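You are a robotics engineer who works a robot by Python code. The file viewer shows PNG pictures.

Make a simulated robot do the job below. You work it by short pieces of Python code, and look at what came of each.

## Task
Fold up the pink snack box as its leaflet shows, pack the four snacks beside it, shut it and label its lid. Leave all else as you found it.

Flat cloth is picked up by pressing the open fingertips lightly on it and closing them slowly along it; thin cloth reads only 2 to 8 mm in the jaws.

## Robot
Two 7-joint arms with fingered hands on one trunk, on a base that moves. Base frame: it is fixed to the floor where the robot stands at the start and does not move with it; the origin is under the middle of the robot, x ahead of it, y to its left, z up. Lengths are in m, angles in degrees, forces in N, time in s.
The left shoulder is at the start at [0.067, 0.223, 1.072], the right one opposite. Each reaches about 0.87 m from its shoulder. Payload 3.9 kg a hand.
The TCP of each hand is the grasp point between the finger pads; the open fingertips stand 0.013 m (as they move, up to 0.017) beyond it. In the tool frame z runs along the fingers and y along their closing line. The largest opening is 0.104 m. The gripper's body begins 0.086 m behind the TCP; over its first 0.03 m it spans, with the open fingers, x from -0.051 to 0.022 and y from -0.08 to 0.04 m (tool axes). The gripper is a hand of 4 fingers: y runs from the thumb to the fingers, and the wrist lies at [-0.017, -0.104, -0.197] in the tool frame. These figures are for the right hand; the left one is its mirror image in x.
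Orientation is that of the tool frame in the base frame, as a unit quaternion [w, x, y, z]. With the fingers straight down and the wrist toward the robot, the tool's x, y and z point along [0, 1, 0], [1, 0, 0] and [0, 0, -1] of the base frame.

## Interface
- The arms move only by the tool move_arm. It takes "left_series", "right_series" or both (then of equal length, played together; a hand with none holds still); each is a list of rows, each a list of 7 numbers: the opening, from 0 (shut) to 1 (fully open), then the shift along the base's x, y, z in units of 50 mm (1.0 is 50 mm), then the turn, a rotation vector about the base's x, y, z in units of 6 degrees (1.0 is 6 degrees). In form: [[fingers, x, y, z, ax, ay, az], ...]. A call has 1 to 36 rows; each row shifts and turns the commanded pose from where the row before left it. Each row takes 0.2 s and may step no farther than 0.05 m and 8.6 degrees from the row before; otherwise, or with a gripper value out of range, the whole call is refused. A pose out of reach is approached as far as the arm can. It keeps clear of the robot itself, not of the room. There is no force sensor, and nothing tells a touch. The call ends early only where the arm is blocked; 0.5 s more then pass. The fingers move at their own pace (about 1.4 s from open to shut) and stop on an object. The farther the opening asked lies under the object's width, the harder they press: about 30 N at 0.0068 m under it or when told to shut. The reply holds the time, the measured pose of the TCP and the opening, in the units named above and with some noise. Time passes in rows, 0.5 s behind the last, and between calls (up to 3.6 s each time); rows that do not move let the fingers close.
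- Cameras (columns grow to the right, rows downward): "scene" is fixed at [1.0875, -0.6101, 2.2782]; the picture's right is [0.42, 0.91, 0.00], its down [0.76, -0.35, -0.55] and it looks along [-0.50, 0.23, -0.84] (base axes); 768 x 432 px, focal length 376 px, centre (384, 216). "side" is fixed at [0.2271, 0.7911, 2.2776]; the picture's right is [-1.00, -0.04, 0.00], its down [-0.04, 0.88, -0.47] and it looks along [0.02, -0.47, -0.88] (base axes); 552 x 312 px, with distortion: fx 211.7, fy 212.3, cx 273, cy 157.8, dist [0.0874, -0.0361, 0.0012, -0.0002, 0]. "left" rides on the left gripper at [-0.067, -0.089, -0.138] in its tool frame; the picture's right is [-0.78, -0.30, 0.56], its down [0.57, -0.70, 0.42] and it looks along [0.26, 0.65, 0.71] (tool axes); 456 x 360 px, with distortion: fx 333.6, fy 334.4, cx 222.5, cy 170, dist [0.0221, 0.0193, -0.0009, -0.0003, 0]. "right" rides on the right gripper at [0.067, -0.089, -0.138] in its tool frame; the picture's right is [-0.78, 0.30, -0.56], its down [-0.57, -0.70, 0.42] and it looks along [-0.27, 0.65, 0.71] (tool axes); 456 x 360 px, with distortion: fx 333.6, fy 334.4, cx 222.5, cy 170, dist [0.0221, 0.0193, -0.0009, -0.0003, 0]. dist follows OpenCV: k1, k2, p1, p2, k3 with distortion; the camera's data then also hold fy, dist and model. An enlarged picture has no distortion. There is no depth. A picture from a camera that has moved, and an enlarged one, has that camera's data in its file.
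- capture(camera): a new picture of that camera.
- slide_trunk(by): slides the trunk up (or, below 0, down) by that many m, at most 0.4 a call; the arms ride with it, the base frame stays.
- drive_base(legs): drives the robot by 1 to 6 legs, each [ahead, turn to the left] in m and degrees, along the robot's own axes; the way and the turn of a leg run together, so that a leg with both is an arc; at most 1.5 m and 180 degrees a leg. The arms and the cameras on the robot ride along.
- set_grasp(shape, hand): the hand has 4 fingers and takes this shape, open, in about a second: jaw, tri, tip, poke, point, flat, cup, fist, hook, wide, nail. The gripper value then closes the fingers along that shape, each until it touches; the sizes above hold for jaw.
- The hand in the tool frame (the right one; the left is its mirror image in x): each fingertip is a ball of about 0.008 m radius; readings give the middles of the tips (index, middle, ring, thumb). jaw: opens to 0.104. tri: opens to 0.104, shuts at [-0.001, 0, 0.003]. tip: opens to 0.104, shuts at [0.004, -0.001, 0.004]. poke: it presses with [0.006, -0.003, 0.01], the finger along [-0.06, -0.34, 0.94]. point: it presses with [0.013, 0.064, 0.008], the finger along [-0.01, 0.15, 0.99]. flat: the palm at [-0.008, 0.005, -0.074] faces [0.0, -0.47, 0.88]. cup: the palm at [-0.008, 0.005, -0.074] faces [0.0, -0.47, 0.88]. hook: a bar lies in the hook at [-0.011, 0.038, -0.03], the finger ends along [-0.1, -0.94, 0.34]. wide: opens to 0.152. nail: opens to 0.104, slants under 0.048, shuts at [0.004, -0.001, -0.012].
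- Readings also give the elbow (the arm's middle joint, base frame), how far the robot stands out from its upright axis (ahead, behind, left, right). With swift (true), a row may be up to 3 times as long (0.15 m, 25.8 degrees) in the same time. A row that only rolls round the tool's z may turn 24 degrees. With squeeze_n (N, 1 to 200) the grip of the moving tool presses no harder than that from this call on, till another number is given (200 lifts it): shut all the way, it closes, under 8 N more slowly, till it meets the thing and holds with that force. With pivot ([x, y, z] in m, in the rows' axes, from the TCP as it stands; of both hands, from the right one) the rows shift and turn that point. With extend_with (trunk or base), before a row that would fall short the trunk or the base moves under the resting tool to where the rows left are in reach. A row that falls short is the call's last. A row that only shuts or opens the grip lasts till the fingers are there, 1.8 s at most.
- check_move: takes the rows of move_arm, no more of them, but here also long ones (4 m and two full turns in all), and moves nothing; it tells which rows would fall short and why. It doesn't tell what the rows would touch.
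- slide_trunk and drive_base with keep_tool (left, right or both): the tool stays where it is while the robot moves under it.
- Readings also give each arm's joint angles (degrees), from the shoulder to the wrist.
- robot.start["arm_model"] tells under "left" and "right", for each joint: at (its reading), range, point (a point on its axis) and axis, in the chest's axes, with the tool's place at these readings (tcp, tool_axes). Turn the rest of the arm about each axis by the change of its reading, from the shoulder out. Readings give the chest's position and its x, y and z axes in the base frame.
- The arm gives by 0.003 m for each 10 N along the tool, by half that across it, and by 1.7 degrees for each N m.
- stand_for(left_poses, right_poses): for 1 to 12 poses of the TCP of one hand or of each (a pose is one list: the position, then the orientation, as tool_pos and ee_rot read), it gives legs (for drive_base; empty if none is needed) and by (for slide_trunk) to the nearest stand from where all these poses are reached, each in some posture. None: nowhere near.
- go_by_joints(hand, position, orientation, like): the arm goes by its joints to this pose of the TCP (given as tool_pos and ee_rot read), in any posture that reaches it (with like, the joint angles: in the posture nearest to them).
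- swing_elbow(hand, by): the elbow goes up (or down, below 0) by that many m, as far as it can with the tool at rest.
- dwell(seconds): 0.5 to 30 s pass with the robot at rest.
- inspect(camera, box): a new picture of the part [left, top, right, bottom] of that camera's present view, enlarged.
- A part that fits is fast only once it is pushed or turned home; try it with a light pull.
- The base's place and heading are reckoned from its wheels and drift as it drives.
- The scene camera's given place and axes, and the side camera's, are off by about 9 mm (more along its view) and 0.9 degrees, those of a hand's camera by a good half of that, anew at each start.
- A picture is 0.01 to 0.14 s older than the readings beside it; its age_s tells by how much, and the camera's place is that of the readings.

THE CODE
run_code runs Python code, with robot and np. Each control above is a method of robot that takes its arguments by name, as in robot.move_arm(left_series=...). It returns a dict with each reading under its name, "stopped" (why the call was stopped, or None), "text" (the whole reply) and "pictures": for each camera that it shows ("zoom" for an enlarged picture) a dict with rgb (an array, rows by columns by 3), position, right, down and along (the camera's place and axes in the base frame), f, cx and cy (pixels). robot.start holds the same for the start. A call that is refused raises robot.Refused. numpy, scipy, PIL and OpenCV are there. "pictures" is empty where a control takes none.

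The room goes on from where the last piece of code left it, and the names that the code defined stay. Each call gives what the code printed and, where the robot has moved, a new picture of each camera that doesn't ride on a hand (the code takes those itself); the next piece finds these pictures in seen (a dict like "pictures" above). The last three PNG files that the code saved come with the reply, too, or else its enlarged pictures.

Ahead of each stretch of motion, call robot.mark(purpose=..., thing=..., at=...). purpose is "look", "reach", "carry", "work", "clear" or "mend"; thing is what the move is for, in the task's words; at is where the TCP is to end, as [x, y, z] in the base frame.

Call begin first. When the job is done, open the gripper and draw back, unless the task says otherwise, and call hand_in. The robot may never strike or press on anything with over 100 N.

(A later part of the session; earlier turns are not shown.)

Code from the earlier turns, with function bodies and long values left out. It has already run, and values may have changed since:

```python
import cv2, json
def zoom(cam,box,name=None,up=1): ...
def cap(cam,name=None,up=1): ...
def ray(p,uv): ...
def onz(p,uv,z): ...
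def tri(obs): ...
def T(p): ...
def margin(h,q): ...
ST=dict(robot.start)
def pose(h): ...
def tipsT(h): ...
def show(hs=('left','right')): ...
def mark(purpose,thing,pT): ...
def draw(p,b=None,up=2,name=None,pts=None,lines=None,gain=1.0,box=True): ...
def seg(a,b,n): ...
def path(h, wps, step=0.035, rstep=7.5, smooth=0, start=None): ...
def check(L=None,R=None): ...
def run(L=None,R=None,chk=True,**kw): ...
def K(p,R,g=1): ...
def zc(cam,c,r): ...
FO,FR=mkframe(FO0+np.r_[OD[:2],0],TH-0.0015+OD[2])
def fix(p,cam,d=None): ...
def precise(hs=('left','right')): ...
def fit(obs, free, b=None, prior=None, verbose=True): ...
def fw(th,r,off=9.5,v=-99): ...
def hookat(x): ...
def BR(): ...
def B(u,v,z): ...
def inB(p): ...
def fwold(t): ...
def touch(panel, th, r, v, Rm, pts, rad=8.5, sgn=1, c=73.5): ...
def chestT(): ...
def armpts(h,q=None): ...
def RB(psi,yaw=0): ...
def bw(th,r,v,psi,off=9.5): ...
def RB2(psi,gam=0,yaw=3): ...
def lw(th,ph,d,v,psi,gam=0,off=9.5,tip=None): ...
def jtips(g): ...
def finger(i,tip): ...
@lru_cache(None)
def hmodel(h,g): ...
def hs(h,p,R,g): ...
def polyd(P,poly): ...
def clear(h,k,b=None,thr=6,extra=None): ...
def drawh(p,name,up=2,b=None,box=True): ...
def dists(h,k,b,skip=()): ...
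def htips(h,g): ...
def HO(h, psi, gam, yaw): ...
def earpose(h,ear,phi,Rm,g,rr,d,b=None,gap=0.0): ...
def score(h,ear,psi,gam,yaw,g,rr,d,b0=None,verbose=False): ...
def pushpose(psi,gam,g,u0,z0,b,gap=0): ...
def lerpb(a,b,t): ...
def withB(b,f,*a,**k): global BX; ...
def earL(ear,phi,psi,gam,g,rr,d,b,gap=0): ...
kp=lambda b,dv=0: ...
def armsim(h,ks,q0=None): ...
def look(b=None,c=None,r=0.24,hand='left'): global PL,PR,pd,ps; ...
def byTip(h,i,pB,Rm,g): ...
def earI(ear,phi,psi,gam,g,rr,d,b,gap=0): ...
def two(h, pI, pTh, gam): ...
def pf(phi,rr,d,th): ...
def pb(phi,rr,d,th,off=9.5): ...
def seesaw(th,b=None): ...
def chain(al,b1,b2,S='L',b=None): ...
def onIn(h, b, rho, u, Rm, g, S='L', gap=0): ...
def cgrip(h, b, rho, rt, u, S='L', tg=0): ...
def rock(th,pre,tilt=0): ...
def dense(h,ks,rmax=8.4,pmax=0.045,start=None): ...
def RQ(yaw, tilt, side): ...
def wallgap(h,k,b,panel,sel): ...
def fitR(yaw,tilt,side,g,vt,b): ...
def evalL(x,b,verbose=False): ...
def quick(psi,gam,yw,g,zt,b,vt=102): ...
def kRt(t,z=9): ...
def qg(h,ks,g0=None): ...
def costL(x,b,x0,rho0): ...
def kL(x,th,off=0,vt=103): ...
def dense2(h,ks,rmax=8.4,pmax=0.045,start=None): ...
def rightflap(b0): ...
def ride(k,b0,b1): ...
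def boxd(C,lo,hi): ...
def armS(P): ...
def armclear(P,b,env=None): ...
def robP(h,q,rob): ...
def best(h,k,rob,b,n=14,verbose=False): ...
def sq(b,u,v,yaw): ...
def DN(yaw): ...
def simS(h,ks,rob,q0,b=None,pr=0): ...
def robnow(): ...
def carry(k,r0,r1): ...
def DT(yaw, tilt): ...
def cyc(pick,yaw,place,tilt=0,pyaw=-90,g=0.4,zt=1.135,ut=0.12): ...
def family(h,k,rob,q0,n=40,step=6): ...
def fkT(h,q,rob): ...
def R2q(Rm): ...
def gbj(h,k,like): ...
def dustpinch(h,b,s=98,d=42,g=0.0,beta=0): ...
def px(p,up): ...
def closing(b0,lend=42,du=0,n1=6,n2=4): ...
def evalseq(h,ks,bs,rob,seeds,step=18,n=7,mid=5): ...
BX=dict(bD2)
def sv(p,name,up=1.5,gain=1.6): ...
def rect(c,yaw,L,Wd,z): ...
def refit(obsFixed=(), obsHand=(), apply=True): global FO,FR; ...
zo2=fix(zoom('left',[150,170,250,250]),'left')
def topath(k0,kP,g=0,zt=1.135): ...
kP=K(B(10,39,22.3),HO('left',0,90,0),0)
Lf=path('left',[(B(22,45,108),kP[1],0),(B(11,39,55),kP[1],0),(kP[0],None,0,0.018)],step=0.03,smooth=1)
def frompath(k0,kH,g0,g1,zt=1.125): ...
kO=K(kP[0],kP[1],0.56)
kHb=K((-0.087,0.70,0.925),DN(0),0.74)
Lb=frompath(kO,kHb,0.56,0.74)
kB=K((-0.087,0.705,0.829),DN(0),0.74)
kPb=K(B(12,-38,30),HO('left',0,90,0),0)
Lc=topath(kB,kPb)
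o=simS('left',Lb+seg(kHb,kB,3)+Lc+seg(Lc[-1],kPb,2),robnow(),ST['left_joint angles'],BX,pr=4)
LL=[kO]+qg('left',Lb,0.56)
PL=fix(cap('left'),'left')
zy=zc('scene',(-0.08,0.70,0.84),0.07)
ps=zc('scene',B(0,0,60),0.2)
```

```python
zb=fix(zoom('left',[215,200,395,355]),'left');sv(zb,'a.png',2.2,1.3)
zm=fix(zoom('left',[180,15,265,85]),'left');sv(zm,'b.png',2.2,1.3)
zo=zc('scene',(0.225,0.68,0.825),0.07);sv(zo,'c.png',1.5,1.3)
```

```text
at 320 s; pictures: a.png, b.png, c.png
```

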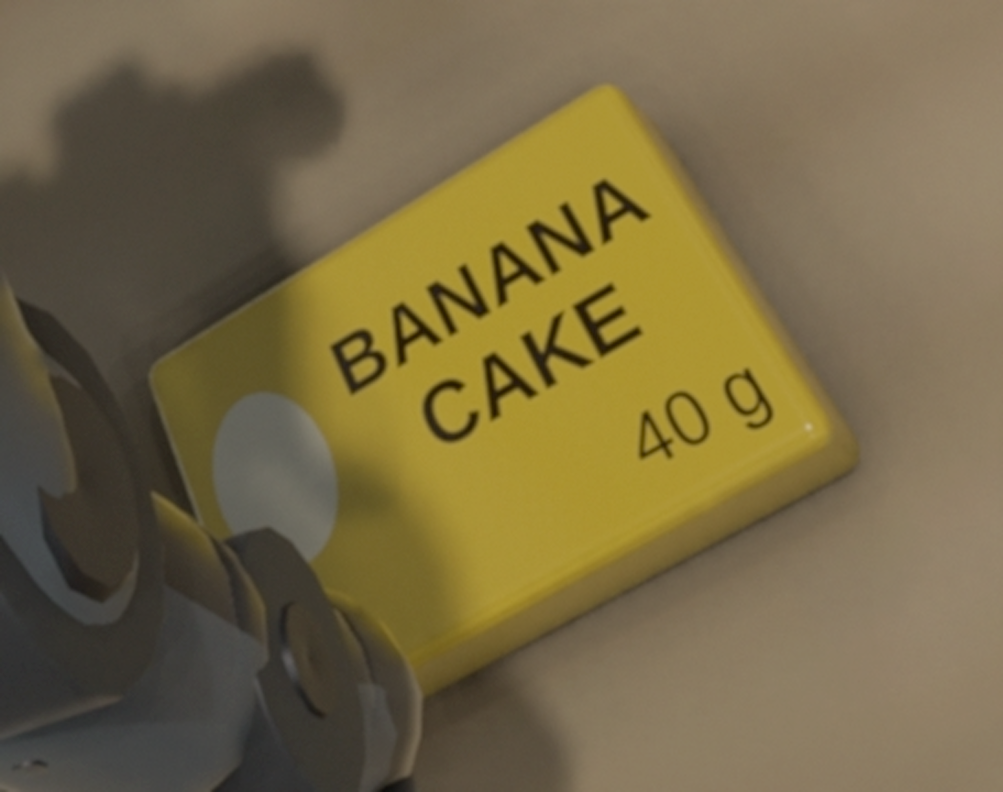

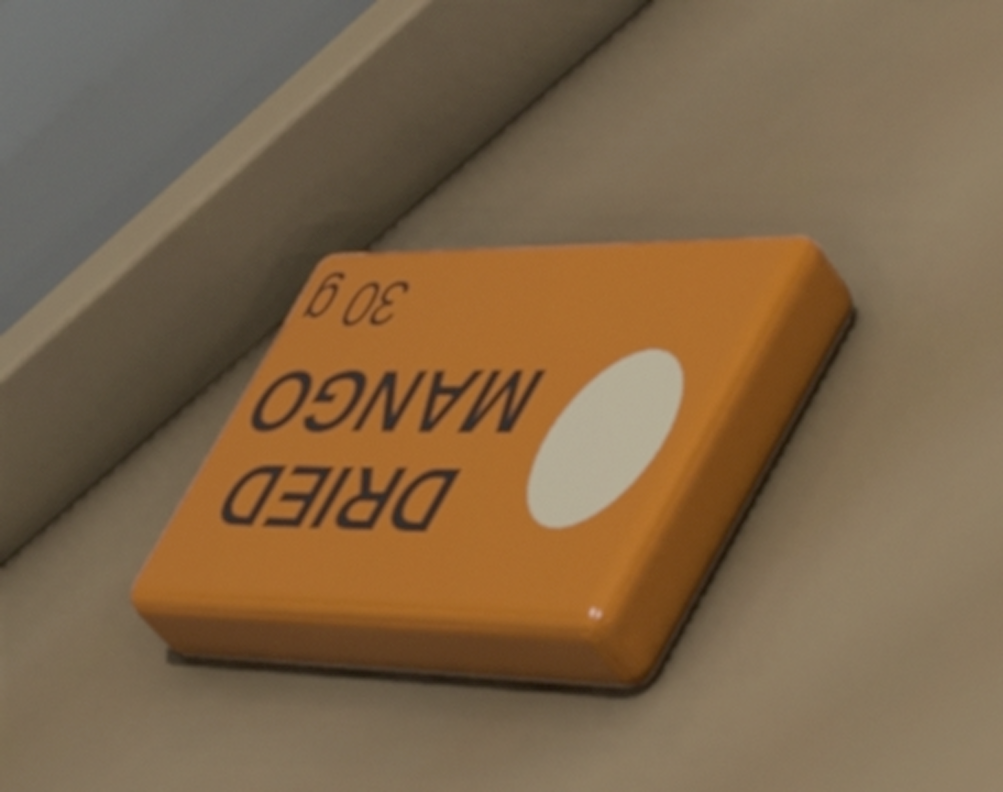

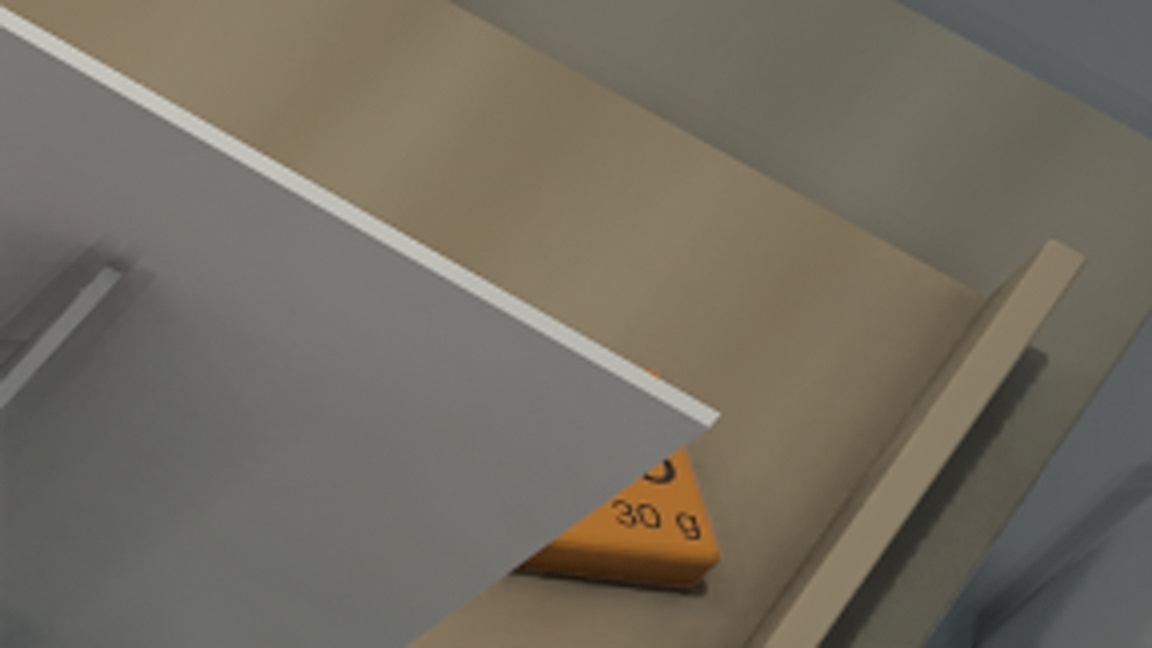

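```python
X,e=tri([(zy,px((643,347),1.5)),(zb,px((275,480),2.2))]);print('ban disc',np.round(T(X)*1000,1),e)
X,e=tri([(zy,px((641,410),1.5)),(zb,px((358,362),2.2))]);print('ban B',np.round(T(X)*1000,1),e);z=T(X)[2]-0.001
print(np.round(T(onz(zb,px([(146,368),(610,78),(840,440),(415,672)],2.2),z))*1000,1).tolist(),'bottom',np.round(T(onz(zb,px([(864,465),(425,697)],2.2),0.8135))*1000,1).tolist())
X,e=tri([(zo,px((648,518),1.5)),(zm,px((360,304),2.2))]);print('mango 0',np.round(T(X)*1000,1),e)
X,e=tri([(zo2,px((340,298),1.6)),(zm,px((605,438),2.2))]);print('mango disc',np.round(T(X)*1000,1),e)
for z in(0.825,0.827): print(np.round(T(onz(zm,px([(322,251),(815,236),(605,632),(128,606)],2.2),z))*1000,1).tolist())
print('bottom',np.round(T(onz(zm,px([(858,310),(650,688),(170,655)],2.2),0.8135))*1000,1).tolist())
print('rail foot',np.round(T(onz(zm,px([(0,565),(650,0)],2.2),0.8125))*1000,1).tolist())
for z in(0.83,0.835,0.84,0.845):print(z,'rail top near edge',np.round(T(onz(zm,px([(0,380),(432,0)],2.2),z))*1000,1)[:,0],np.round(T(onz(zo,px([(1052,240),(762,645)],1.5),z))*1000,1)[:,0])
```

```text
ban disc [-84.  731.6 833.8] [0.0005, 0.0005]
ban B [-75.5 713.1 834. ] [0.0005, 0.0005]
[[-58.4, 745.6, 833.0], [-57.9, 662.5, 833.0], [-113.0, 661.8, 833.0], [-113.8, 723.6, 833.0]] bottom [[-112.1, 663.1, 813.5], [-112.5, 731.1, 813.5]]
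mango 0 [242.2 674.1 824.6] [0.0003, 0.0003]
mango disc [198.1 659.7 817.5] [0.0008, 0.0008]
[[255.7, 674.6, 825.0], [191.2, 629.1, 825.0], [161.1, 668.9, 825.0], [224.5, 714.7, 825.0]]
[[252.1, 674.2, 827.0], [188.1, 629.2, 827.0], [158.3, 668.6, 827.0], [221.1, 714.0, 827.0]]
bottom [[192.8, 629.9, 813.5], [164.5, 669.5, 813.5], [229.3, 716.2, 813.5]]
rail foot [[272.7, 732.4, 812.5], [271.2, 627.4, 812.5]]
0.83 rail top near edge [275.  273.4] [272.6 271.4]
0.835 rail top near edge [265.4 263.8] [271.7 270.5]
0.84 rail top near edge [255.7 254.2] [270.9 269.7]
0.845 rail top near edge [246.1 244.6] [270.  268.8]
at 320 s; pictures: none, as the robot has not moved
```

```python
kB=K((-0.0857,0.7025,0.829),DN(0.4),0.74)
Ld=path('left',[(kB[0]+[0,0,0.04],kB[1],0.74),(kB[0],None,0.74,0.021)],step=0.03,smooth=1)
kPb=K(B(11,-39,31),HO('left',0,90,0),0)
La=path('left',[(kB[0]+[0,0,0.03],kB[1],0,0.03),((-0.075,0.68,0.92),DN(-35),0),((-0.06,0.645,0.97),DN(-80),0)],start=kB,step=0.04,rstep=8.3,smooth=1)
Lc=path('left',[((0.05,0.53,1.135),DN(-82),0),((0.07,0.28,1.135),DN(-85),0),(kPb[0]+[0.035,0.03,0.125],DN(-88),0),(kPb[0]+[0.004,0,0.055],kPb[1],0),(kPb[0],None,0,0.02)],start=La[-1],step=0.047,smooth=2)
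o=simS('left',Ld+La+Lc,robnow(),ST['left_joint angles'],BX,pr=4);print(min(x[2] for x in o),max(x[1] for x in o),min(margin('left',x[0]) for x in o))
print([(i,c) for i,k in enumerate(La+Lc) for c in clear('left',K(k[0],k[1],0.65),BX,thr=12)])
k=La[-1];cam=k[0]+k[1]@[-0.067,-0.089,-0.138];Rc=np.array([[-0.78,-0.30,0.56],[0.57,-0.70,0.42],[0.26,0.65,0.71]])@k[1].T;d=Rc@(np.array([-0.17,0.455,0.87])-cam);print('panel px',222+333*d[0]/d[2],170+333*d[1]/d[2])
```

```text
0 [-0.09  0.7   0.9 ] [  78  110 -128  118    6  -13   93] e0.000 m18 61 wall/elbow [-0.44  0.77  1.33]
4 [-0.09  0.7   0.84] [  59  100 -115  104  -32   -9  135] e0.000 m31 59 wall/elbow [-0.41  0.77  1.3 ]
8 [-0.08  0.7   0.87] [  59  105 -110  107  -31   -2  127] e0.000 m36 59 wall/elbow [-0.42  0.77  1.31]
12 [-0.07  0.68  0.92] [ 40 107 -83 103 -22  23  98] e0.000 m40 59 wall/elbow [-0.43  0.77  1.31]
16 [-0.06  0.66  0.95] [ 46 101 -80  92 -30  49  85] e0.000 m46 59 wall/elbow [-0.41  0.77  1.3 ]
20 [-0.02  0.6   1.04] [ 60  91 -75  84 -40  68  91] e0.000 m47 72 wall/elbow [-0.35  0.76  1.29]
24 [0.05 0.49 1.13] [ 78  74 -74  73 -47  75 108] e0.000 m39 122 wall/elbow [-0.27  0.71  1.3 ]
28 [0.07 0.32 1.13] [ 86  55 -77  69 -51  68 122] e0.000 m47 197 wall/elbow [-0.2   0.63  1.3 ]
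32 [0.02 0.18 1.06] [ 86  41 -82  74 -58  54 134] e0.000 m38 145 leaf/fore [-0.17  0.57  1.28]
36 [-0.05  0.06  0.97] [ 85  22 -89  69 -65  41 144] e0.000 m28 85 leaf/fore [-0.16  0.48  1.24]
40 [-0.09  0.03  0.86] [ 77  10 -94  59 -68  33 142] e0.000 m30 28 leaf/fore [-0.18  0.44  1.18]
41 [-0.09  0.03  0.84] [ 75   8 -95  57 -68  32 140] e0.000 m31 17 leaf/fore [-0.18  0.43  1.17]
(np.float64(0.017536080162535758), 'leaf/fore') 0.00013621138892309145 18.616342367449732
[(0, 'BOARD/midtip 12'), (35, 'topR/mid2 11'), (35, 'inR/mid2 11'), (36, 'efR/mid1 10'), (36, 'topR/mid1 7'), (36, 'inR/mid1 7'), (37, 'lid/cam 9'), (37, 'efR/mid1 7'), (37, 'sideR/mid1 10'), (37, 'topR/mid1 6'), (37, 'inR/mid1 4')]
panel px 342.01710982987566 41.398507338522705
at 320 s; pictures: none, as the robot has not moved
```

```python
def campx(h,k,X):
    s=-1 if h=='left' else 1;cam=k[0]+k[1]@[s*0.067,-0.089,-0.138]
    Rc=(np.array([[-0.78,-0.30,0.56],[0.57,-0.70,0.42],[0.26,0.65,0.71]]) if h=='left' else np.array([[-0.78,0.30,-0.56],[-0.57,-0.70,0.42],[-0.27,0.65,0.71]]))@k[1].T
    d=Rc@(np.array(X)-cam);return np.round([222+333*d[0]/d[2],170+333*d[1]/d[2]])
for w1,w2 in [(((-0.03,0.68,0.93),-8),((0.0,0.62,1.03),-88)),(((-0.05,0.66,0.96),-10),((-0.03,0.60,1.04),-88)),(((-0.03,0.67,0.97),-12),((0.06,0.57,1.11),-40))]:
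    La=path('left',[(kB[0]+[0,0,0.03],kB[1],0,0.03),(w1[0],DN(w1[1]),0),(w2[0],DN(w2[1]),0)],start=kB,step=0.04,rstep=8.3,smooth=1)
    Lc=path('left',[((0.07,0.50,1.14),DN(max(w2[1]-10,-88)),0),((0.07,0.28,1.135),DN(max(w2[1]-32,-88)),0),(kPb[0]+[0.035,0.03,0.125],DN(-88),0),(kPb[0]+[0.004,0,0.055],kPb[1],0),(kPb[0],None,0,0.02)],start=La[-1],step=0.047,smooth=2)
    o=simS('left',Ld+La+Lc,robnow(),ST['left_joint angles'],BX);print(len(La+Lc),min(x[2] for x in o),'e%.4f'%max(x[1] for x in o),min(margin('left',x[0]) for x in o),np.round(o[len(Ld+La)-1][0]),np.round(o[-1][0]),o[-1][2],campx('left',La[-1],(-0.17,0.455,0.87)))
```

```text
38 (np.float64(0.059287293646828436), 'wall/elbow') e0.0002 0.0 [ 100.   85. -113.   86.  151.  -67.  -89.] [ 105.   -1. -119.   74.  146.  -10.  -33.] (np.float64(0.06529473014528506), 'tuck/fore') [393.  63.]
38 (np.float64(0.059287293646828436), 'wall/elbow') e0.0002 0.9833588012208736 [ 110.   89. -121.   96.  151.  -63.  -86.] [ 106.   -2. -120.   73.  154.  -11.  -39.] (np.float64(0.06431566703288241), 'tuck/fore') [380.  98.]
32 (np.float64(0.059287293646828436), 'wall/elbow') e0.0001 0.034075482455079964 [ 121.   88. -125.  103.  127.  -39.  -21.] [ 102.    1. -118.   77.  128.  -10.  -18.] (np.float64(0.06774143553155343), 'tuck/fore') [758. 281.]
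at 320 s; pictures: none, as the robot has not moved
```

```python
La=path('left',[(kB[0]+[0,0,0.03],kB[1],0,0.03),((-0.05,0.66,0.96),DN(-14),0),((-0.03,0.60,1.04),DN(-86),0)],start=kB,step=0.04,rstep=8.3,smooth=1)
mark('reach','banana cake snack',kB[0])
run(Ld+[K(kB[0],kB[1],0)],squeeze_n=10);show(['left']);zB=pose('left')[0][2]-0.8125
if 0.048<ST['left_width']<0.058:
    mark('carry','banana cake snack',kPb[0])
    run(La);show(['left'])
    PL=fix(cap('left'),'left');draw(PL,BX,name='a.png',up=2.0,gain=1.4,pts=tipsT('left'))
    ZF=fix(zoom('left',[290,40,455,170]),'left');sv(ZF,'b.png',2.4,1.3)
```

```text
t 323.3 stopped None robot [0.0396, 0.4644, 21.9] chest [0.0403, 0.461, 1.2448]
left jaw p [-0.0863  0.7036  0.8291] err mm [-0.6  1.1  0.1] rot err [ 0.2 -0.   0.2] w 0.0553 q [54.3, 99.4, -111.0, 103.4, -33.4, -9.7, 135.9] elb [-0.4   0.77  1.29]
   tips [[-55.5, 695.9, 825.5], [-55.8, 715.1, 825.3], [-58.0, 734.9, 829.8], [-126.7, 703.5, 826.0]]
t 327.0 stopped None robot [0.0396, 0.4644, 21.9] chest [0.0402, 0.461, 1.2477]
left jaw p [-0.0294  0.6009  1.0397] err mm [ 0.6  0.9 -0.3] rot err [ 0.1 -0.1 -0.1] w 0.0 q [95.3, 93.3, -103.3, 98.9, 143.9, -64.1, -79.6] elb [-0.35  0.74  1.35]
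   tips [[-36.3, 596.6, 1035.5], [-17.1, 598.2, 1036.6], [0.1, 599.5, 1039.3], [-28.4, 605.3, 1037.6]]
at 327 s; pictures: scene, side, a.png, b.png
```

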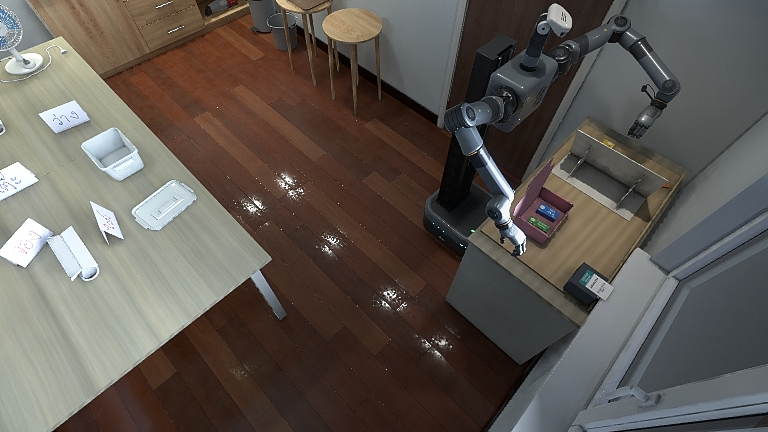

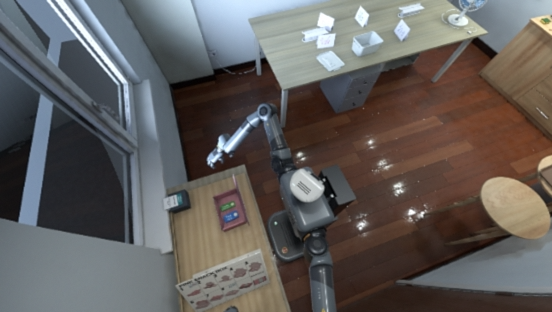

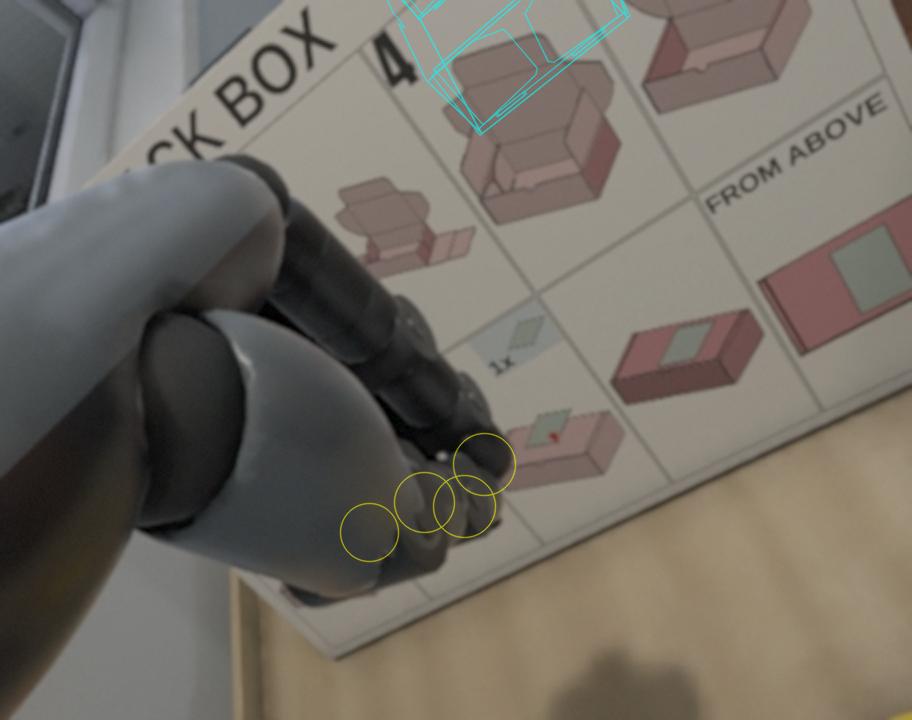

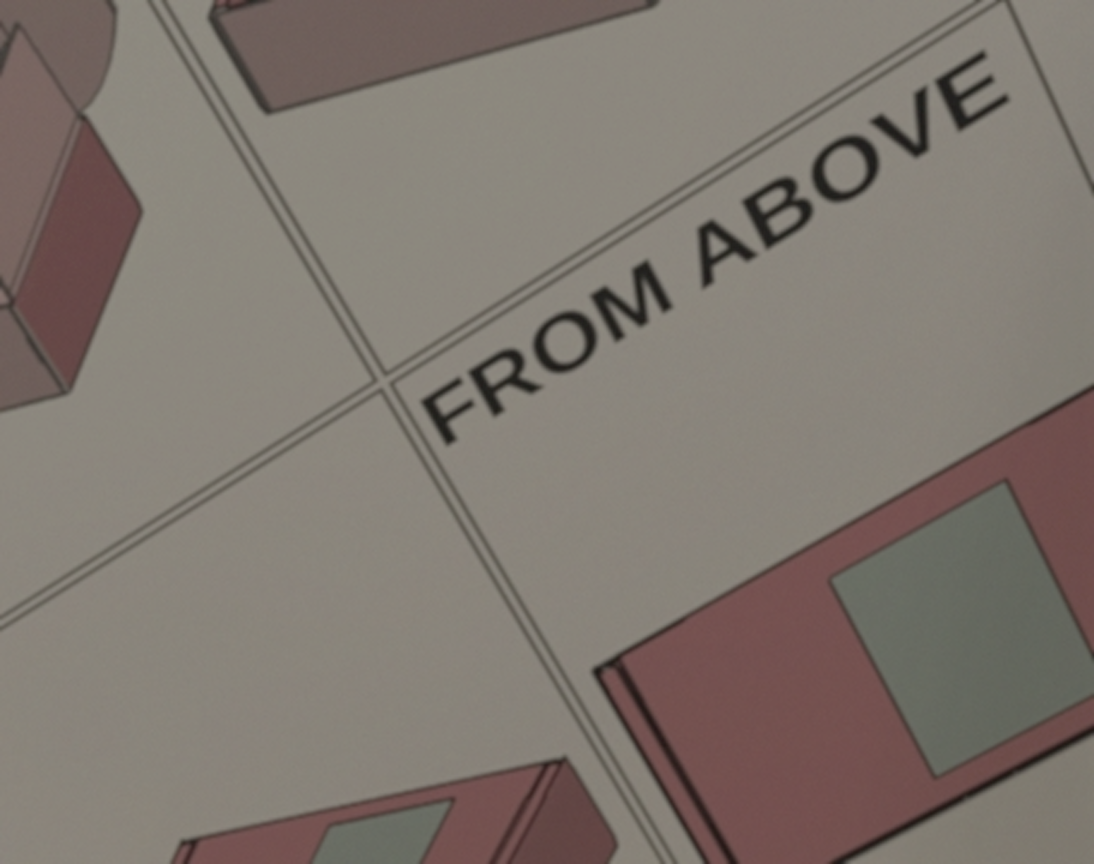

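```python
zy2=zc('scene',(-0.08,0.70,0.84),0.07);sv(zy2,'a.png',1.3,1.3)
ZF2=fix(zoom('left',[296,95,455,215]),'left');sv(ZF2,'b.png',2.4,1.3)
ZF3=fix(zoom('left',[235,140,390,255]),'left');sv(ZF3,'c.png',2.4,1.3)
```

```text
at 327 s; pictures: a.png, b.png, c.png
```

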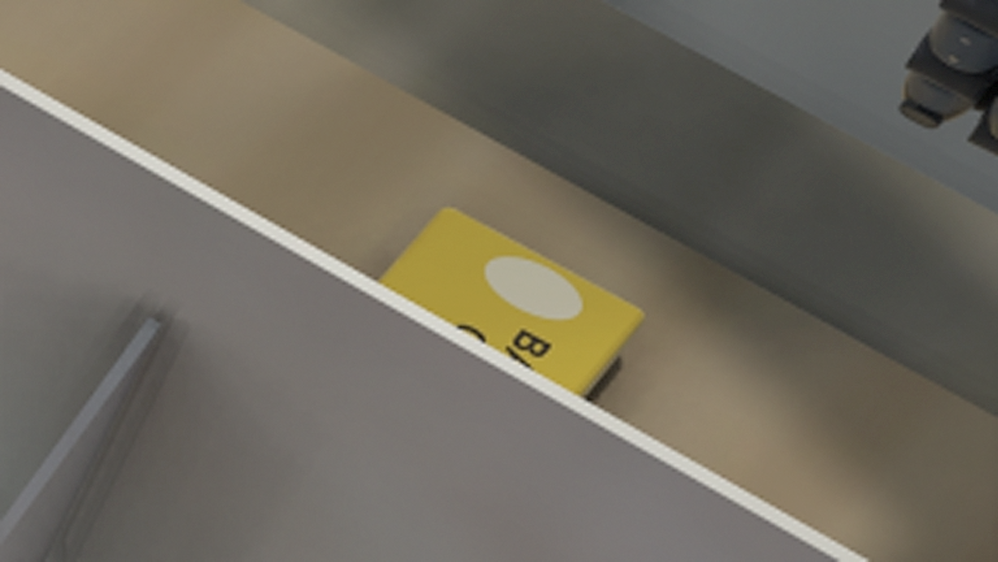

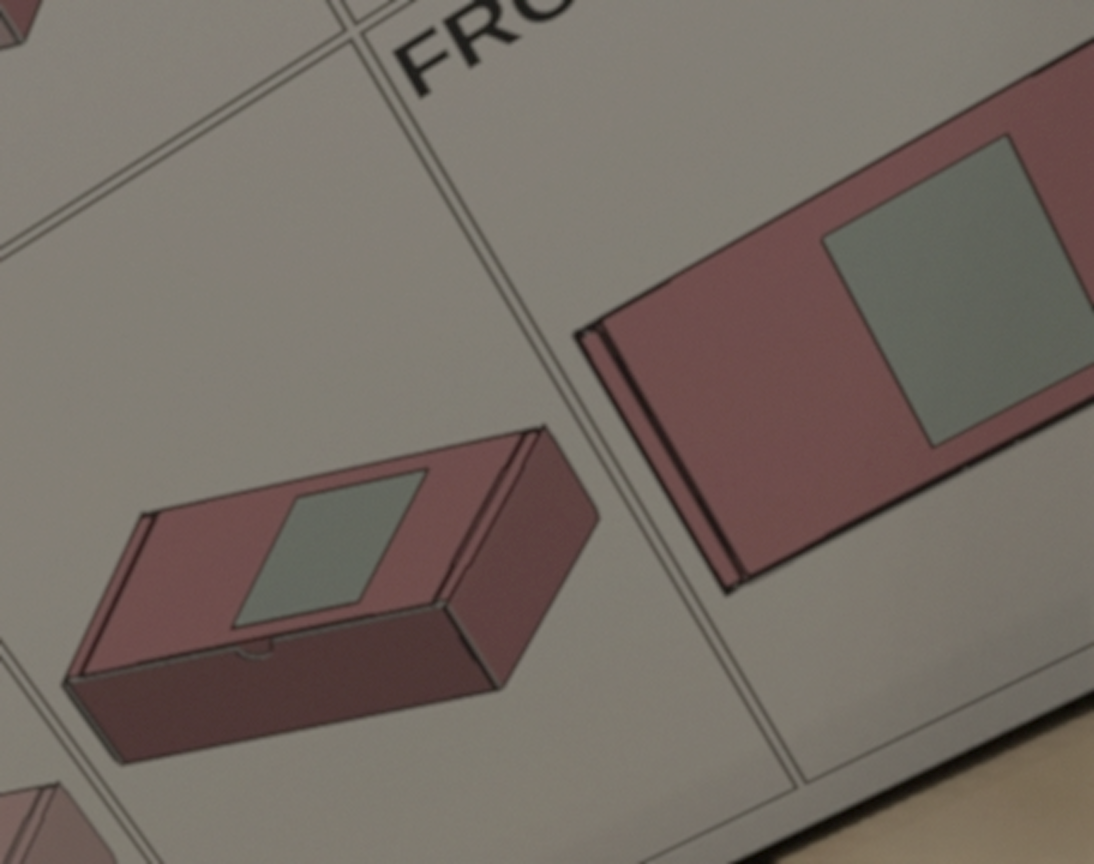

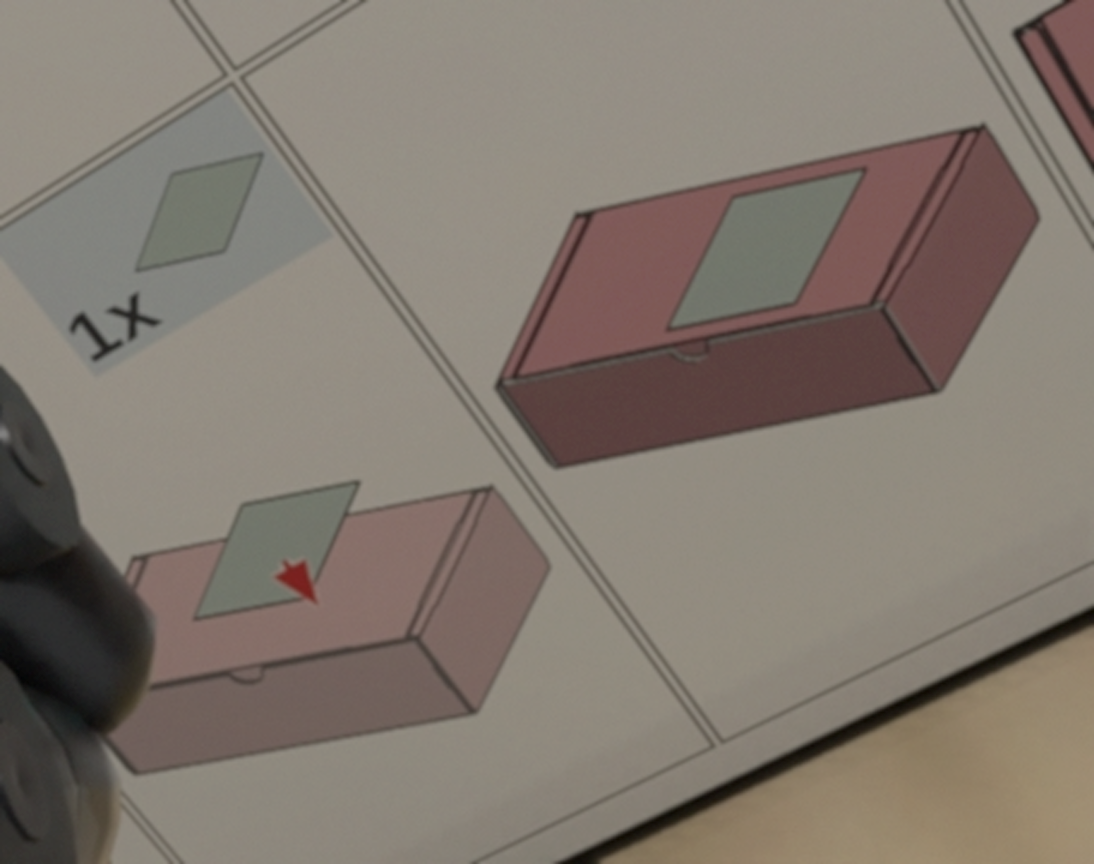

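```python
Hh=cv2.getPerspectiveTransform(np.float32([(577,214),(985,125),(884,304),(497,384)]),np.float32([(-75,-116.5),(-75,116.5),(75,116.5),(75,-116.5)]))
q=cv2.perspectiveTransform(np.float32([[(733,198),(866,168),(796,301),(668,329),(692,348)]]),Hh)[0];print(np.round(q,1).tolist(),q[:4].mean(0))
def lplane(p,uv):
    n=np.array([0,0.962,0.272]);o=T(p['position']);v=ray(p,uv)@FR;t=((np.array([0,0.47,0.8125])-o)@n)/(v@n);X=o+v*t[:,None];return np.c_[-X[:,0],(X[:,2]-0.8125)/0.962]*1000
a=lplane(ZF2,px([(575,334),(728,595),(822,239),(1008,134),(934,447)],2.4));s=76/np.linalg.norm(a[3]-a[2]);print(np.round((a-a[1])*s,1).tolist())
print('disc',np.round(T(onz(zy2,px([(534,287),(446,207),(645,313)],1.3),0.8338))*1000,1).tolist(),'before',np.round(T(onz(zy,px([(643,347),(544,251),(774,378)],1.5),0.8338))*1000,1).tolist())
```

```text
[[-58.20000076293945, -19.799999237060547], [-59.29999923706055, 55.79999923706055], [53.900001525878906, 57.0], [55.29999923706055, -18.700000762939453], [79.4000015258789, 4.099999904632568]] [-2.0684 18.5958]
[[-3.0, 187.2], [0.0, 0.0], [95.8, 164.2], [171.8, 163.6], [101.9, 22.5]]
disc [[-90.8, 731.3, 833.8], [-120.1, 741.7, 833.8], [-66.4, 743.1, 833.8]] before [[-84.4, 731.1, 833.8], [-113.7, 742.9, 833.8], [-59.4, 743.0, 833.8]]
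at 327 s; pictures: none, as the robot has not moved
```

```python
kB=K((-0.0905,0.7025,0.8285),DN(1.3),0.72)
Ld=path('left',[((-0.05,0.66,0.96),DN(-14),0.72),(kB[0]+[0,0,0.05],kB[1],0.72),(kB[0],None,0.72,0.022)],step=0.04,rstep=8.3,smooth=1)
Ld=[(p,R_,0.72) for p,R_,g in Ld]
o=simS('left',Ld,robnow(),ST['left_joint angles'],BX);print(min(x[2] for x in o),'e%.4f'%max(x[1] for x in o),np.round(o[-1][0]))
mark('mend','banana cake snack',kB[0])
run(Ld);show(['left'])
PL=fix(cap('left'),'left');draw(PL,BX,name='a.png',up=2.0,gain=1.4,pts=tipsT('left'),lines=[rect((-0.0923,0.7035),91.3,0.083,0.0555,0.834)])
run([K(kB[0],kB[1],0)]*4,squeeze_n=14);show(['left'])
PL=fix(cap('left'),'left');draw(PL,BX,name='b.png',up=2.0,gain=1.4,pts=tipsT('left'),lines=[rect((-0.0923,0.7035),91.3,0.083,0.0555,0.834)])
```

```text
(np.float64(0.05861038310009064), 'wall/elbow') e0.0002 [  55.   99. -113.  104.  -34.  -10.  137.]
t 330.4 stopped None robot [0.0396, 0.4644, 21.9] chest [0.0406, 0.4621, 1.2475]
left jaw p [-0.09    0.7043  0.8273] err mm [ 0.5  1.8 -1.2] rot err [-0.  -0.2  0.1] w 0.077 q [49.3, 99.8, -106.3, 104.5, -30.0, -10.8, 132.5] elb [-0.41  0.77  1.29]
   tips [[-44.7, 694.2, 823.6], [-44.8, 716.1, 823.5], [-46.1, 738.7, 828.4], [-135.9, 703.6, 824.0]]
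t 332.5 stopped None robot [0.0396, 0.4644, 21.9] chest [0.0405, 0.4617, 1.2474]
left jaw p [-0.0896  0.7046  0.8277] err mm [ 0.9  2.1 -0.8] rot err [-0.  -0.2  0.1] w 0.0487 q [49.4, 99.9, -106.4, 104.6, -29.9, -10.8, 132.4] elb [-0.41  0.77  1.29]
   tips [[-59.4, 695.7, 823.6], [-59.8, 716.8, 824.0], [-58.8, 737.7, 826.5], [-126.9, 703.8, 824.4]]
at 333 s; pictures: scene, side, a.png, b.png
```

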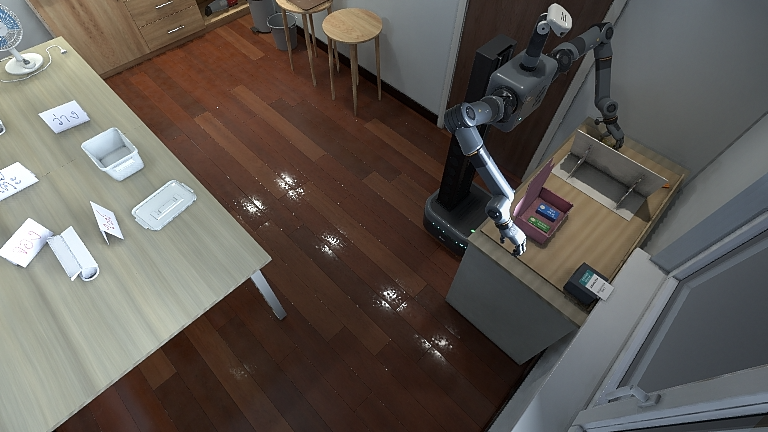

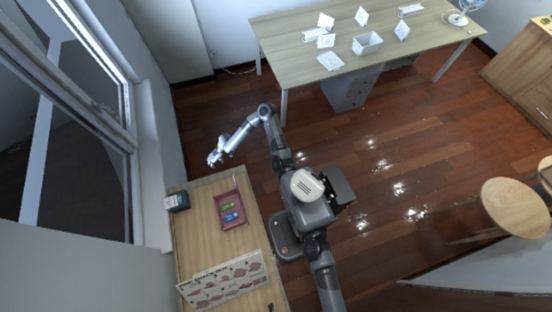

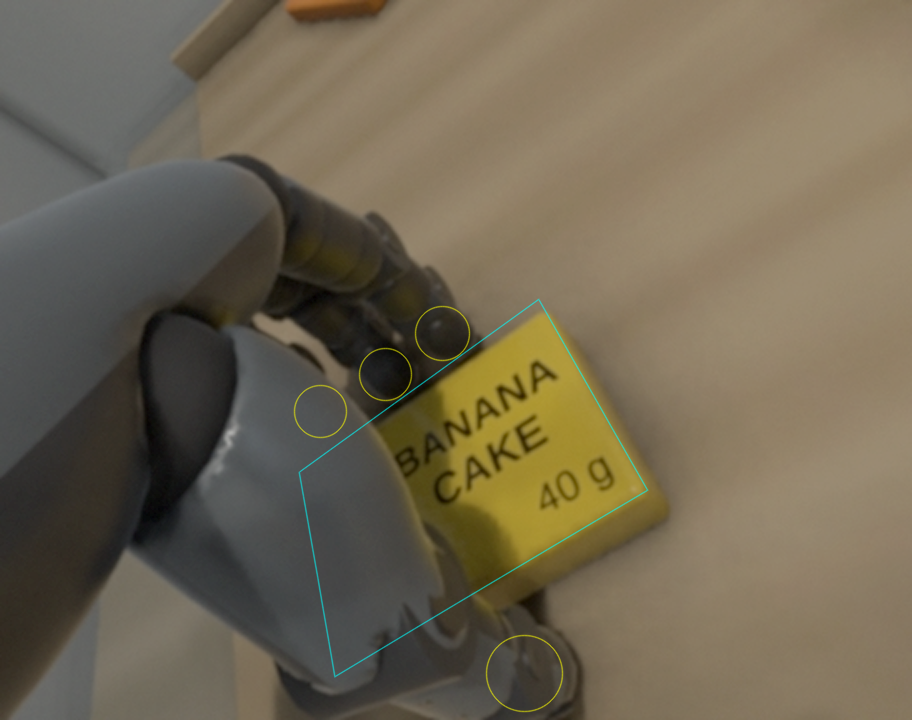

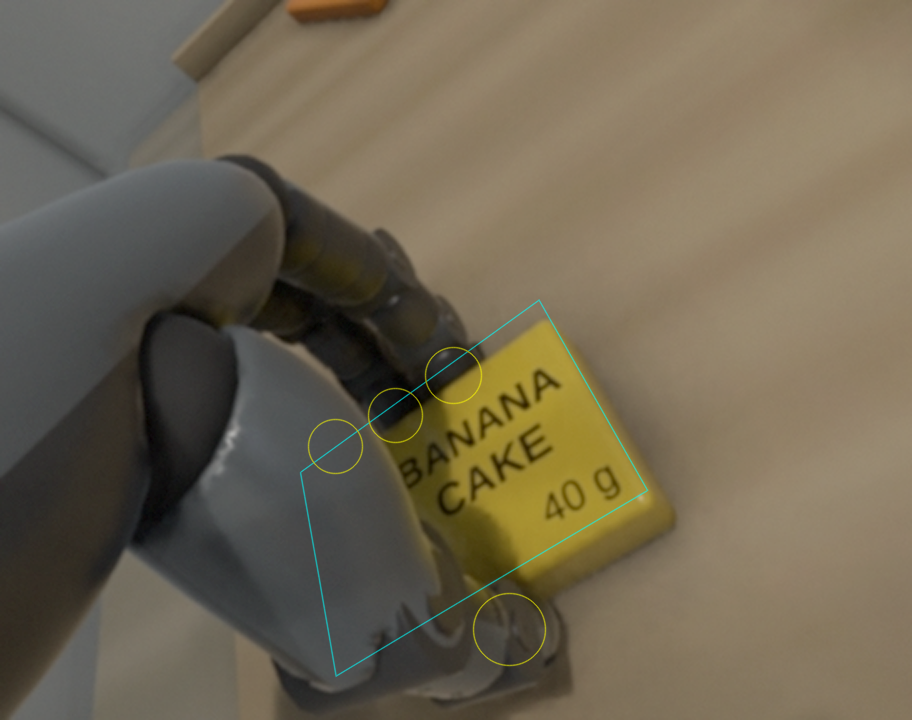

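```python
zB=pose('left')[0][2]-0.8125
kPb=K(B(11,-42,13+zB*1000),HO('left',0,90,0),0)
Lc=path('left',[(kB[0]+[0,0,0.03],kB[1],0,0.016),((-0.03,0.67,0.97),DN(-12),0),((0.07,0.54,1.135),DN(-40),0),((0.07,0.28,1.135),DN(-72),0),(kPb[0]+[0.035,0.03,0.135],DN(-88),0),(kPb[0]+[0.008,0.005,0.075],kPb[1],0)],step=0.047,smooth=2)
o=simS('left',Lc+seg(Lc[-1],kPb,2),robnow(),ST['left_joint angles'],BX);print(min(x[2] for x in o),'e%.4f'%max(x[1] for x in o),np.round(o[-1][0]),o[-1][2])
mark('carry','banana cake snack',kPb[0])
run(Lc[:3]);w=ST['left_width'];print(w,pose('left')[0])
PL=fix(cap('left'),'left');draw(PL,BX,name='a.png',up=1.6,gain=1.4,pts=tipsT('left'))
if 0.045<w<0.053:
    run(Lc[3:]);show(['left']);print(np.round(inB(pose('left')[0])))
    PL=fix(cap('left'),'left');draw(PL,BX,name='c.png',up=2.2,gain=1.4,pts=tipsT('left'))
    ps=zc('scene',B(0,0,60),0.2);draw(ps,BX,name='b.png',up=1.3,gain=1.3)
```

```text
(np.float64(0.05749121869716838), 'wall/elbow') e0.0001 [  97.    3. -115.   78.  109.  -12.   -5.] (np.float64(0.06865401867390677), 'tuck/fore')
0.0486 [-0.0702  0.6902  0.8965]
t 338.6 stopped None robot [0.0396, 0.4644, 21.9] chest [0.0408, 0.4597, 1.2474]
left jaw p [-0.0829  0.0303  0.9179] err mm [-1.7  1.   1.2] rot err [ 0.1 -0.1 -0. ] w 0.0475 q [100.8, 12.9, -106.8, 86.9, 103.3, -19.2, -0.6] elb [-0.17  0.42  1.3 ]
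   tips [[-89.8, 1.2, 913.7], [-70.9, 1.3, 914.2], [-49.9, 1.6, 917.6], [-83.4, 68.5, 914.7]]
[ 17. -36. 104.]
at 339 s; pictures: scene, side, a.png, c.png, b.png
```

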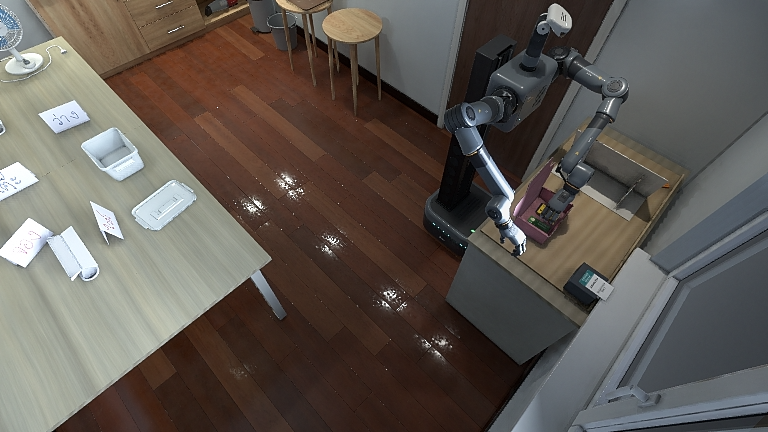

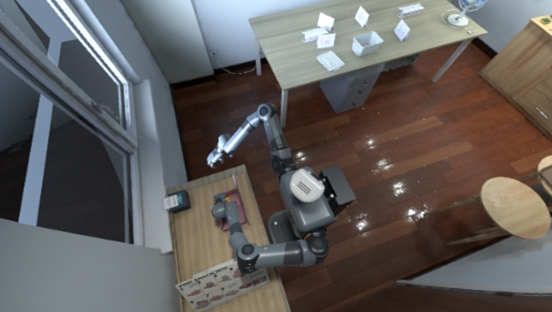

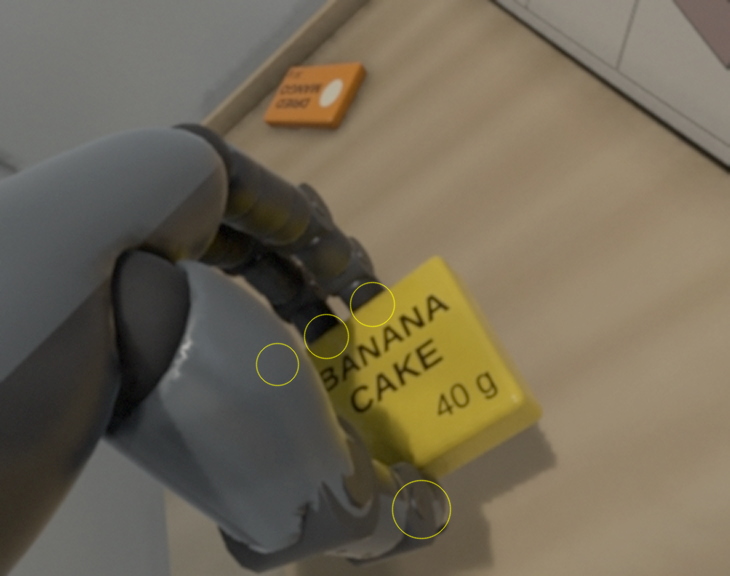

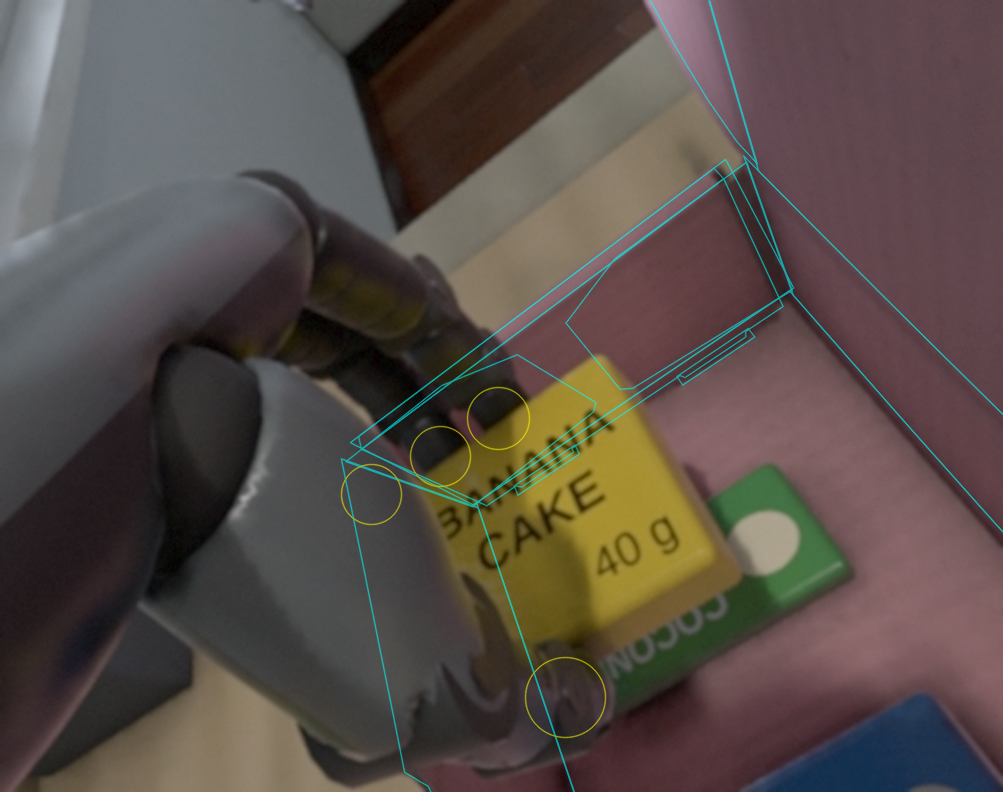

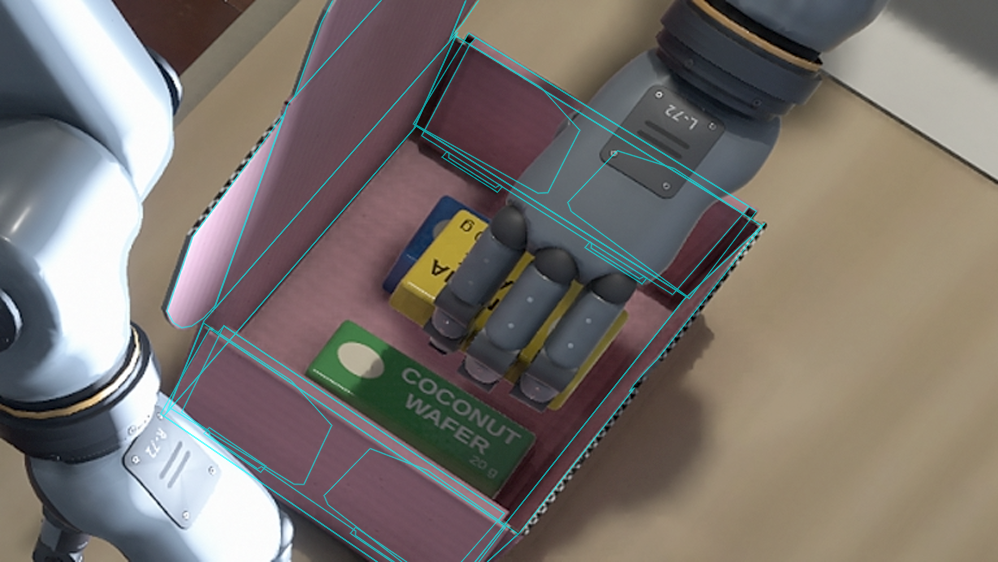

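```python
kPb=K(B(11.5,-40,12.6+zB*1000),HO('left',0,90,0),0)
Lf=path('left',[(B(12,-39,50),kPb[1],0),(kPb[0],None,0,0.012)],step=0.028,smooth=1)
print(clear('left',K(B(11.5,-37.5,28),kPb[1],0.63),BX,thr=10))
mark('carry','banana cake snack',kPb[0])
run(Lf);show(['left'])
kO=K(kPb[0],kPb[1],0.63);kO2=K(B(11.5,-37,14+zB*1000),kPb[1],0.63)
mark('clear','banana cake snack',kPb[0]+[0,0,0.1])
run([kO,kO2]);show(['left'])
PL=fix(cap('left'),'left');draw(PL,BX,name='c.png',up=2.0,gain=1.4,pts=tipsT('left'))
kM=K(np.array([0.2093,0.672,0.826])+DN(35.7)@[0.005,0,0],DN(35.7),0.9);kHm=K(kM[0]+[-0.012,-0.008,0.075],kM[1],0.9)
Lb=path('left',[(kO2[0]+[0.004,0.003,0.05],kO2[1],0.63),(kO2[0]+[0.04,0.03,0.12],DN(-84),0.63),((0.10,0.28,1.125),DN(-48),0.9),((0.15,0.52,1.125),DN(-5),0.9),((0.185,0.64,0.99),DN(30),0.9),kHm],start=kO2,step=0.047,smooth=2)
o=simS('left',Lb+seg(kHm,kM,3),robnow(),ST['left_joint angles'],BX,pr=4);print(min(x[2] for x in o),'e%.4f'%max(x[1] for x in o))
print([(i,c) for i,k in enumerate(Lb) for c in clear('left',k,BX,thr=12)])
```

```text
['lid/cam 9', 'efR/mid1 9', 'topR/mid1 10', 'inR/mid1 6']
t 339.7 stopped None robot [0.0396, 0.4644, 21.9] chest [0.0396, 0.4619, 1.2437]
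left jaw p [-0.09    0.0266  0.8442] err mm [-1.2  0.4  2.9] rot err [-0.2 -0.2  0.1] w 0.0466 q [94.9, 5.6, -112.8, 79.4, 100.4, -13.4, -0.1] elb [-0.17  0.4   1.26]
   tips [[-96.8, -2.5, 840.2], [-77.9, -2.4, 840.6], [-56.9, -2.0, 844.1], [-90.5, 64.4, 840.2]]
t 341.3 stopped None robot [0.0396, 0.4644, 21.9] chest [0.0397, 0.4612, 1.2448]
left jaw p [-0.088   0.0295  0.8437] err mm [0.8 0.2 1. ] rot err [ 0.1 -0.2  0.1] w 0.0644 q [95.2, 6.0, -113.3, 80.0, 100.1, -13.1, 0.4] elb [-0.18  0.4   1.25]
   tips [[-97.7, -11.2, 839.8], [-75.8, -9.8, 839.4], [-54.5, -10.4, 843.5], [-89.5, 71.7, 840.8]]
0 [-0.09  0.03  0.87] [  97    9 -111   83  102  -15   -1] e0.000 m31 75 tuck/fore [-0.17  0.41  1.27]
4 [-0.03  0.09  0.99] [ 106   27 -106   94  107  -22    2] e0.000 m40 144 leaf/fore [-0.17  0.48  1.35]
8 [0.06 0.22 1.08] [ 114   46 -109   99  112  -28    9] e0.000 m37 162 leaf/fore [-0.2   0.56  1.4 ]
12 [0.12 0.36 1.12] [ 121   59 -120   99  109  -31   24] e0.000 m26 196 leaf/fore [-0.25  0.61  1.43]
16 [0.15 0.51 1.11] [ 126   64 -137   97   97  -30   48] e0.000 m10 193 wall/elbow [-0.27  0.64  1.44]
20 [0.18 0.62 1.02] [ 114   56 -147   86   82  -27   85] e0.000 m0 133 leaf/fore [-0.23  0.62  1.39]
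24 [0.2  0.67 0.88] [  90   43 -145   61   84  -24   96] e0.000 m2 104 leaf/fore [-0.18  0.59  1.28]
26 [0.21 0.68 0.83] [  79   37 -140   46   91  -23   87] e0.000 m6 96 leaf/fore [-0.18  0.58  1.21]
(np.float64(0.07598755180128673), 'tuck/fore') e0.0001
[(0, 'topR/mid1 12'), (0, 'inR/mid1 12')]
at 341 s; pictures: scene, side, c.png
```

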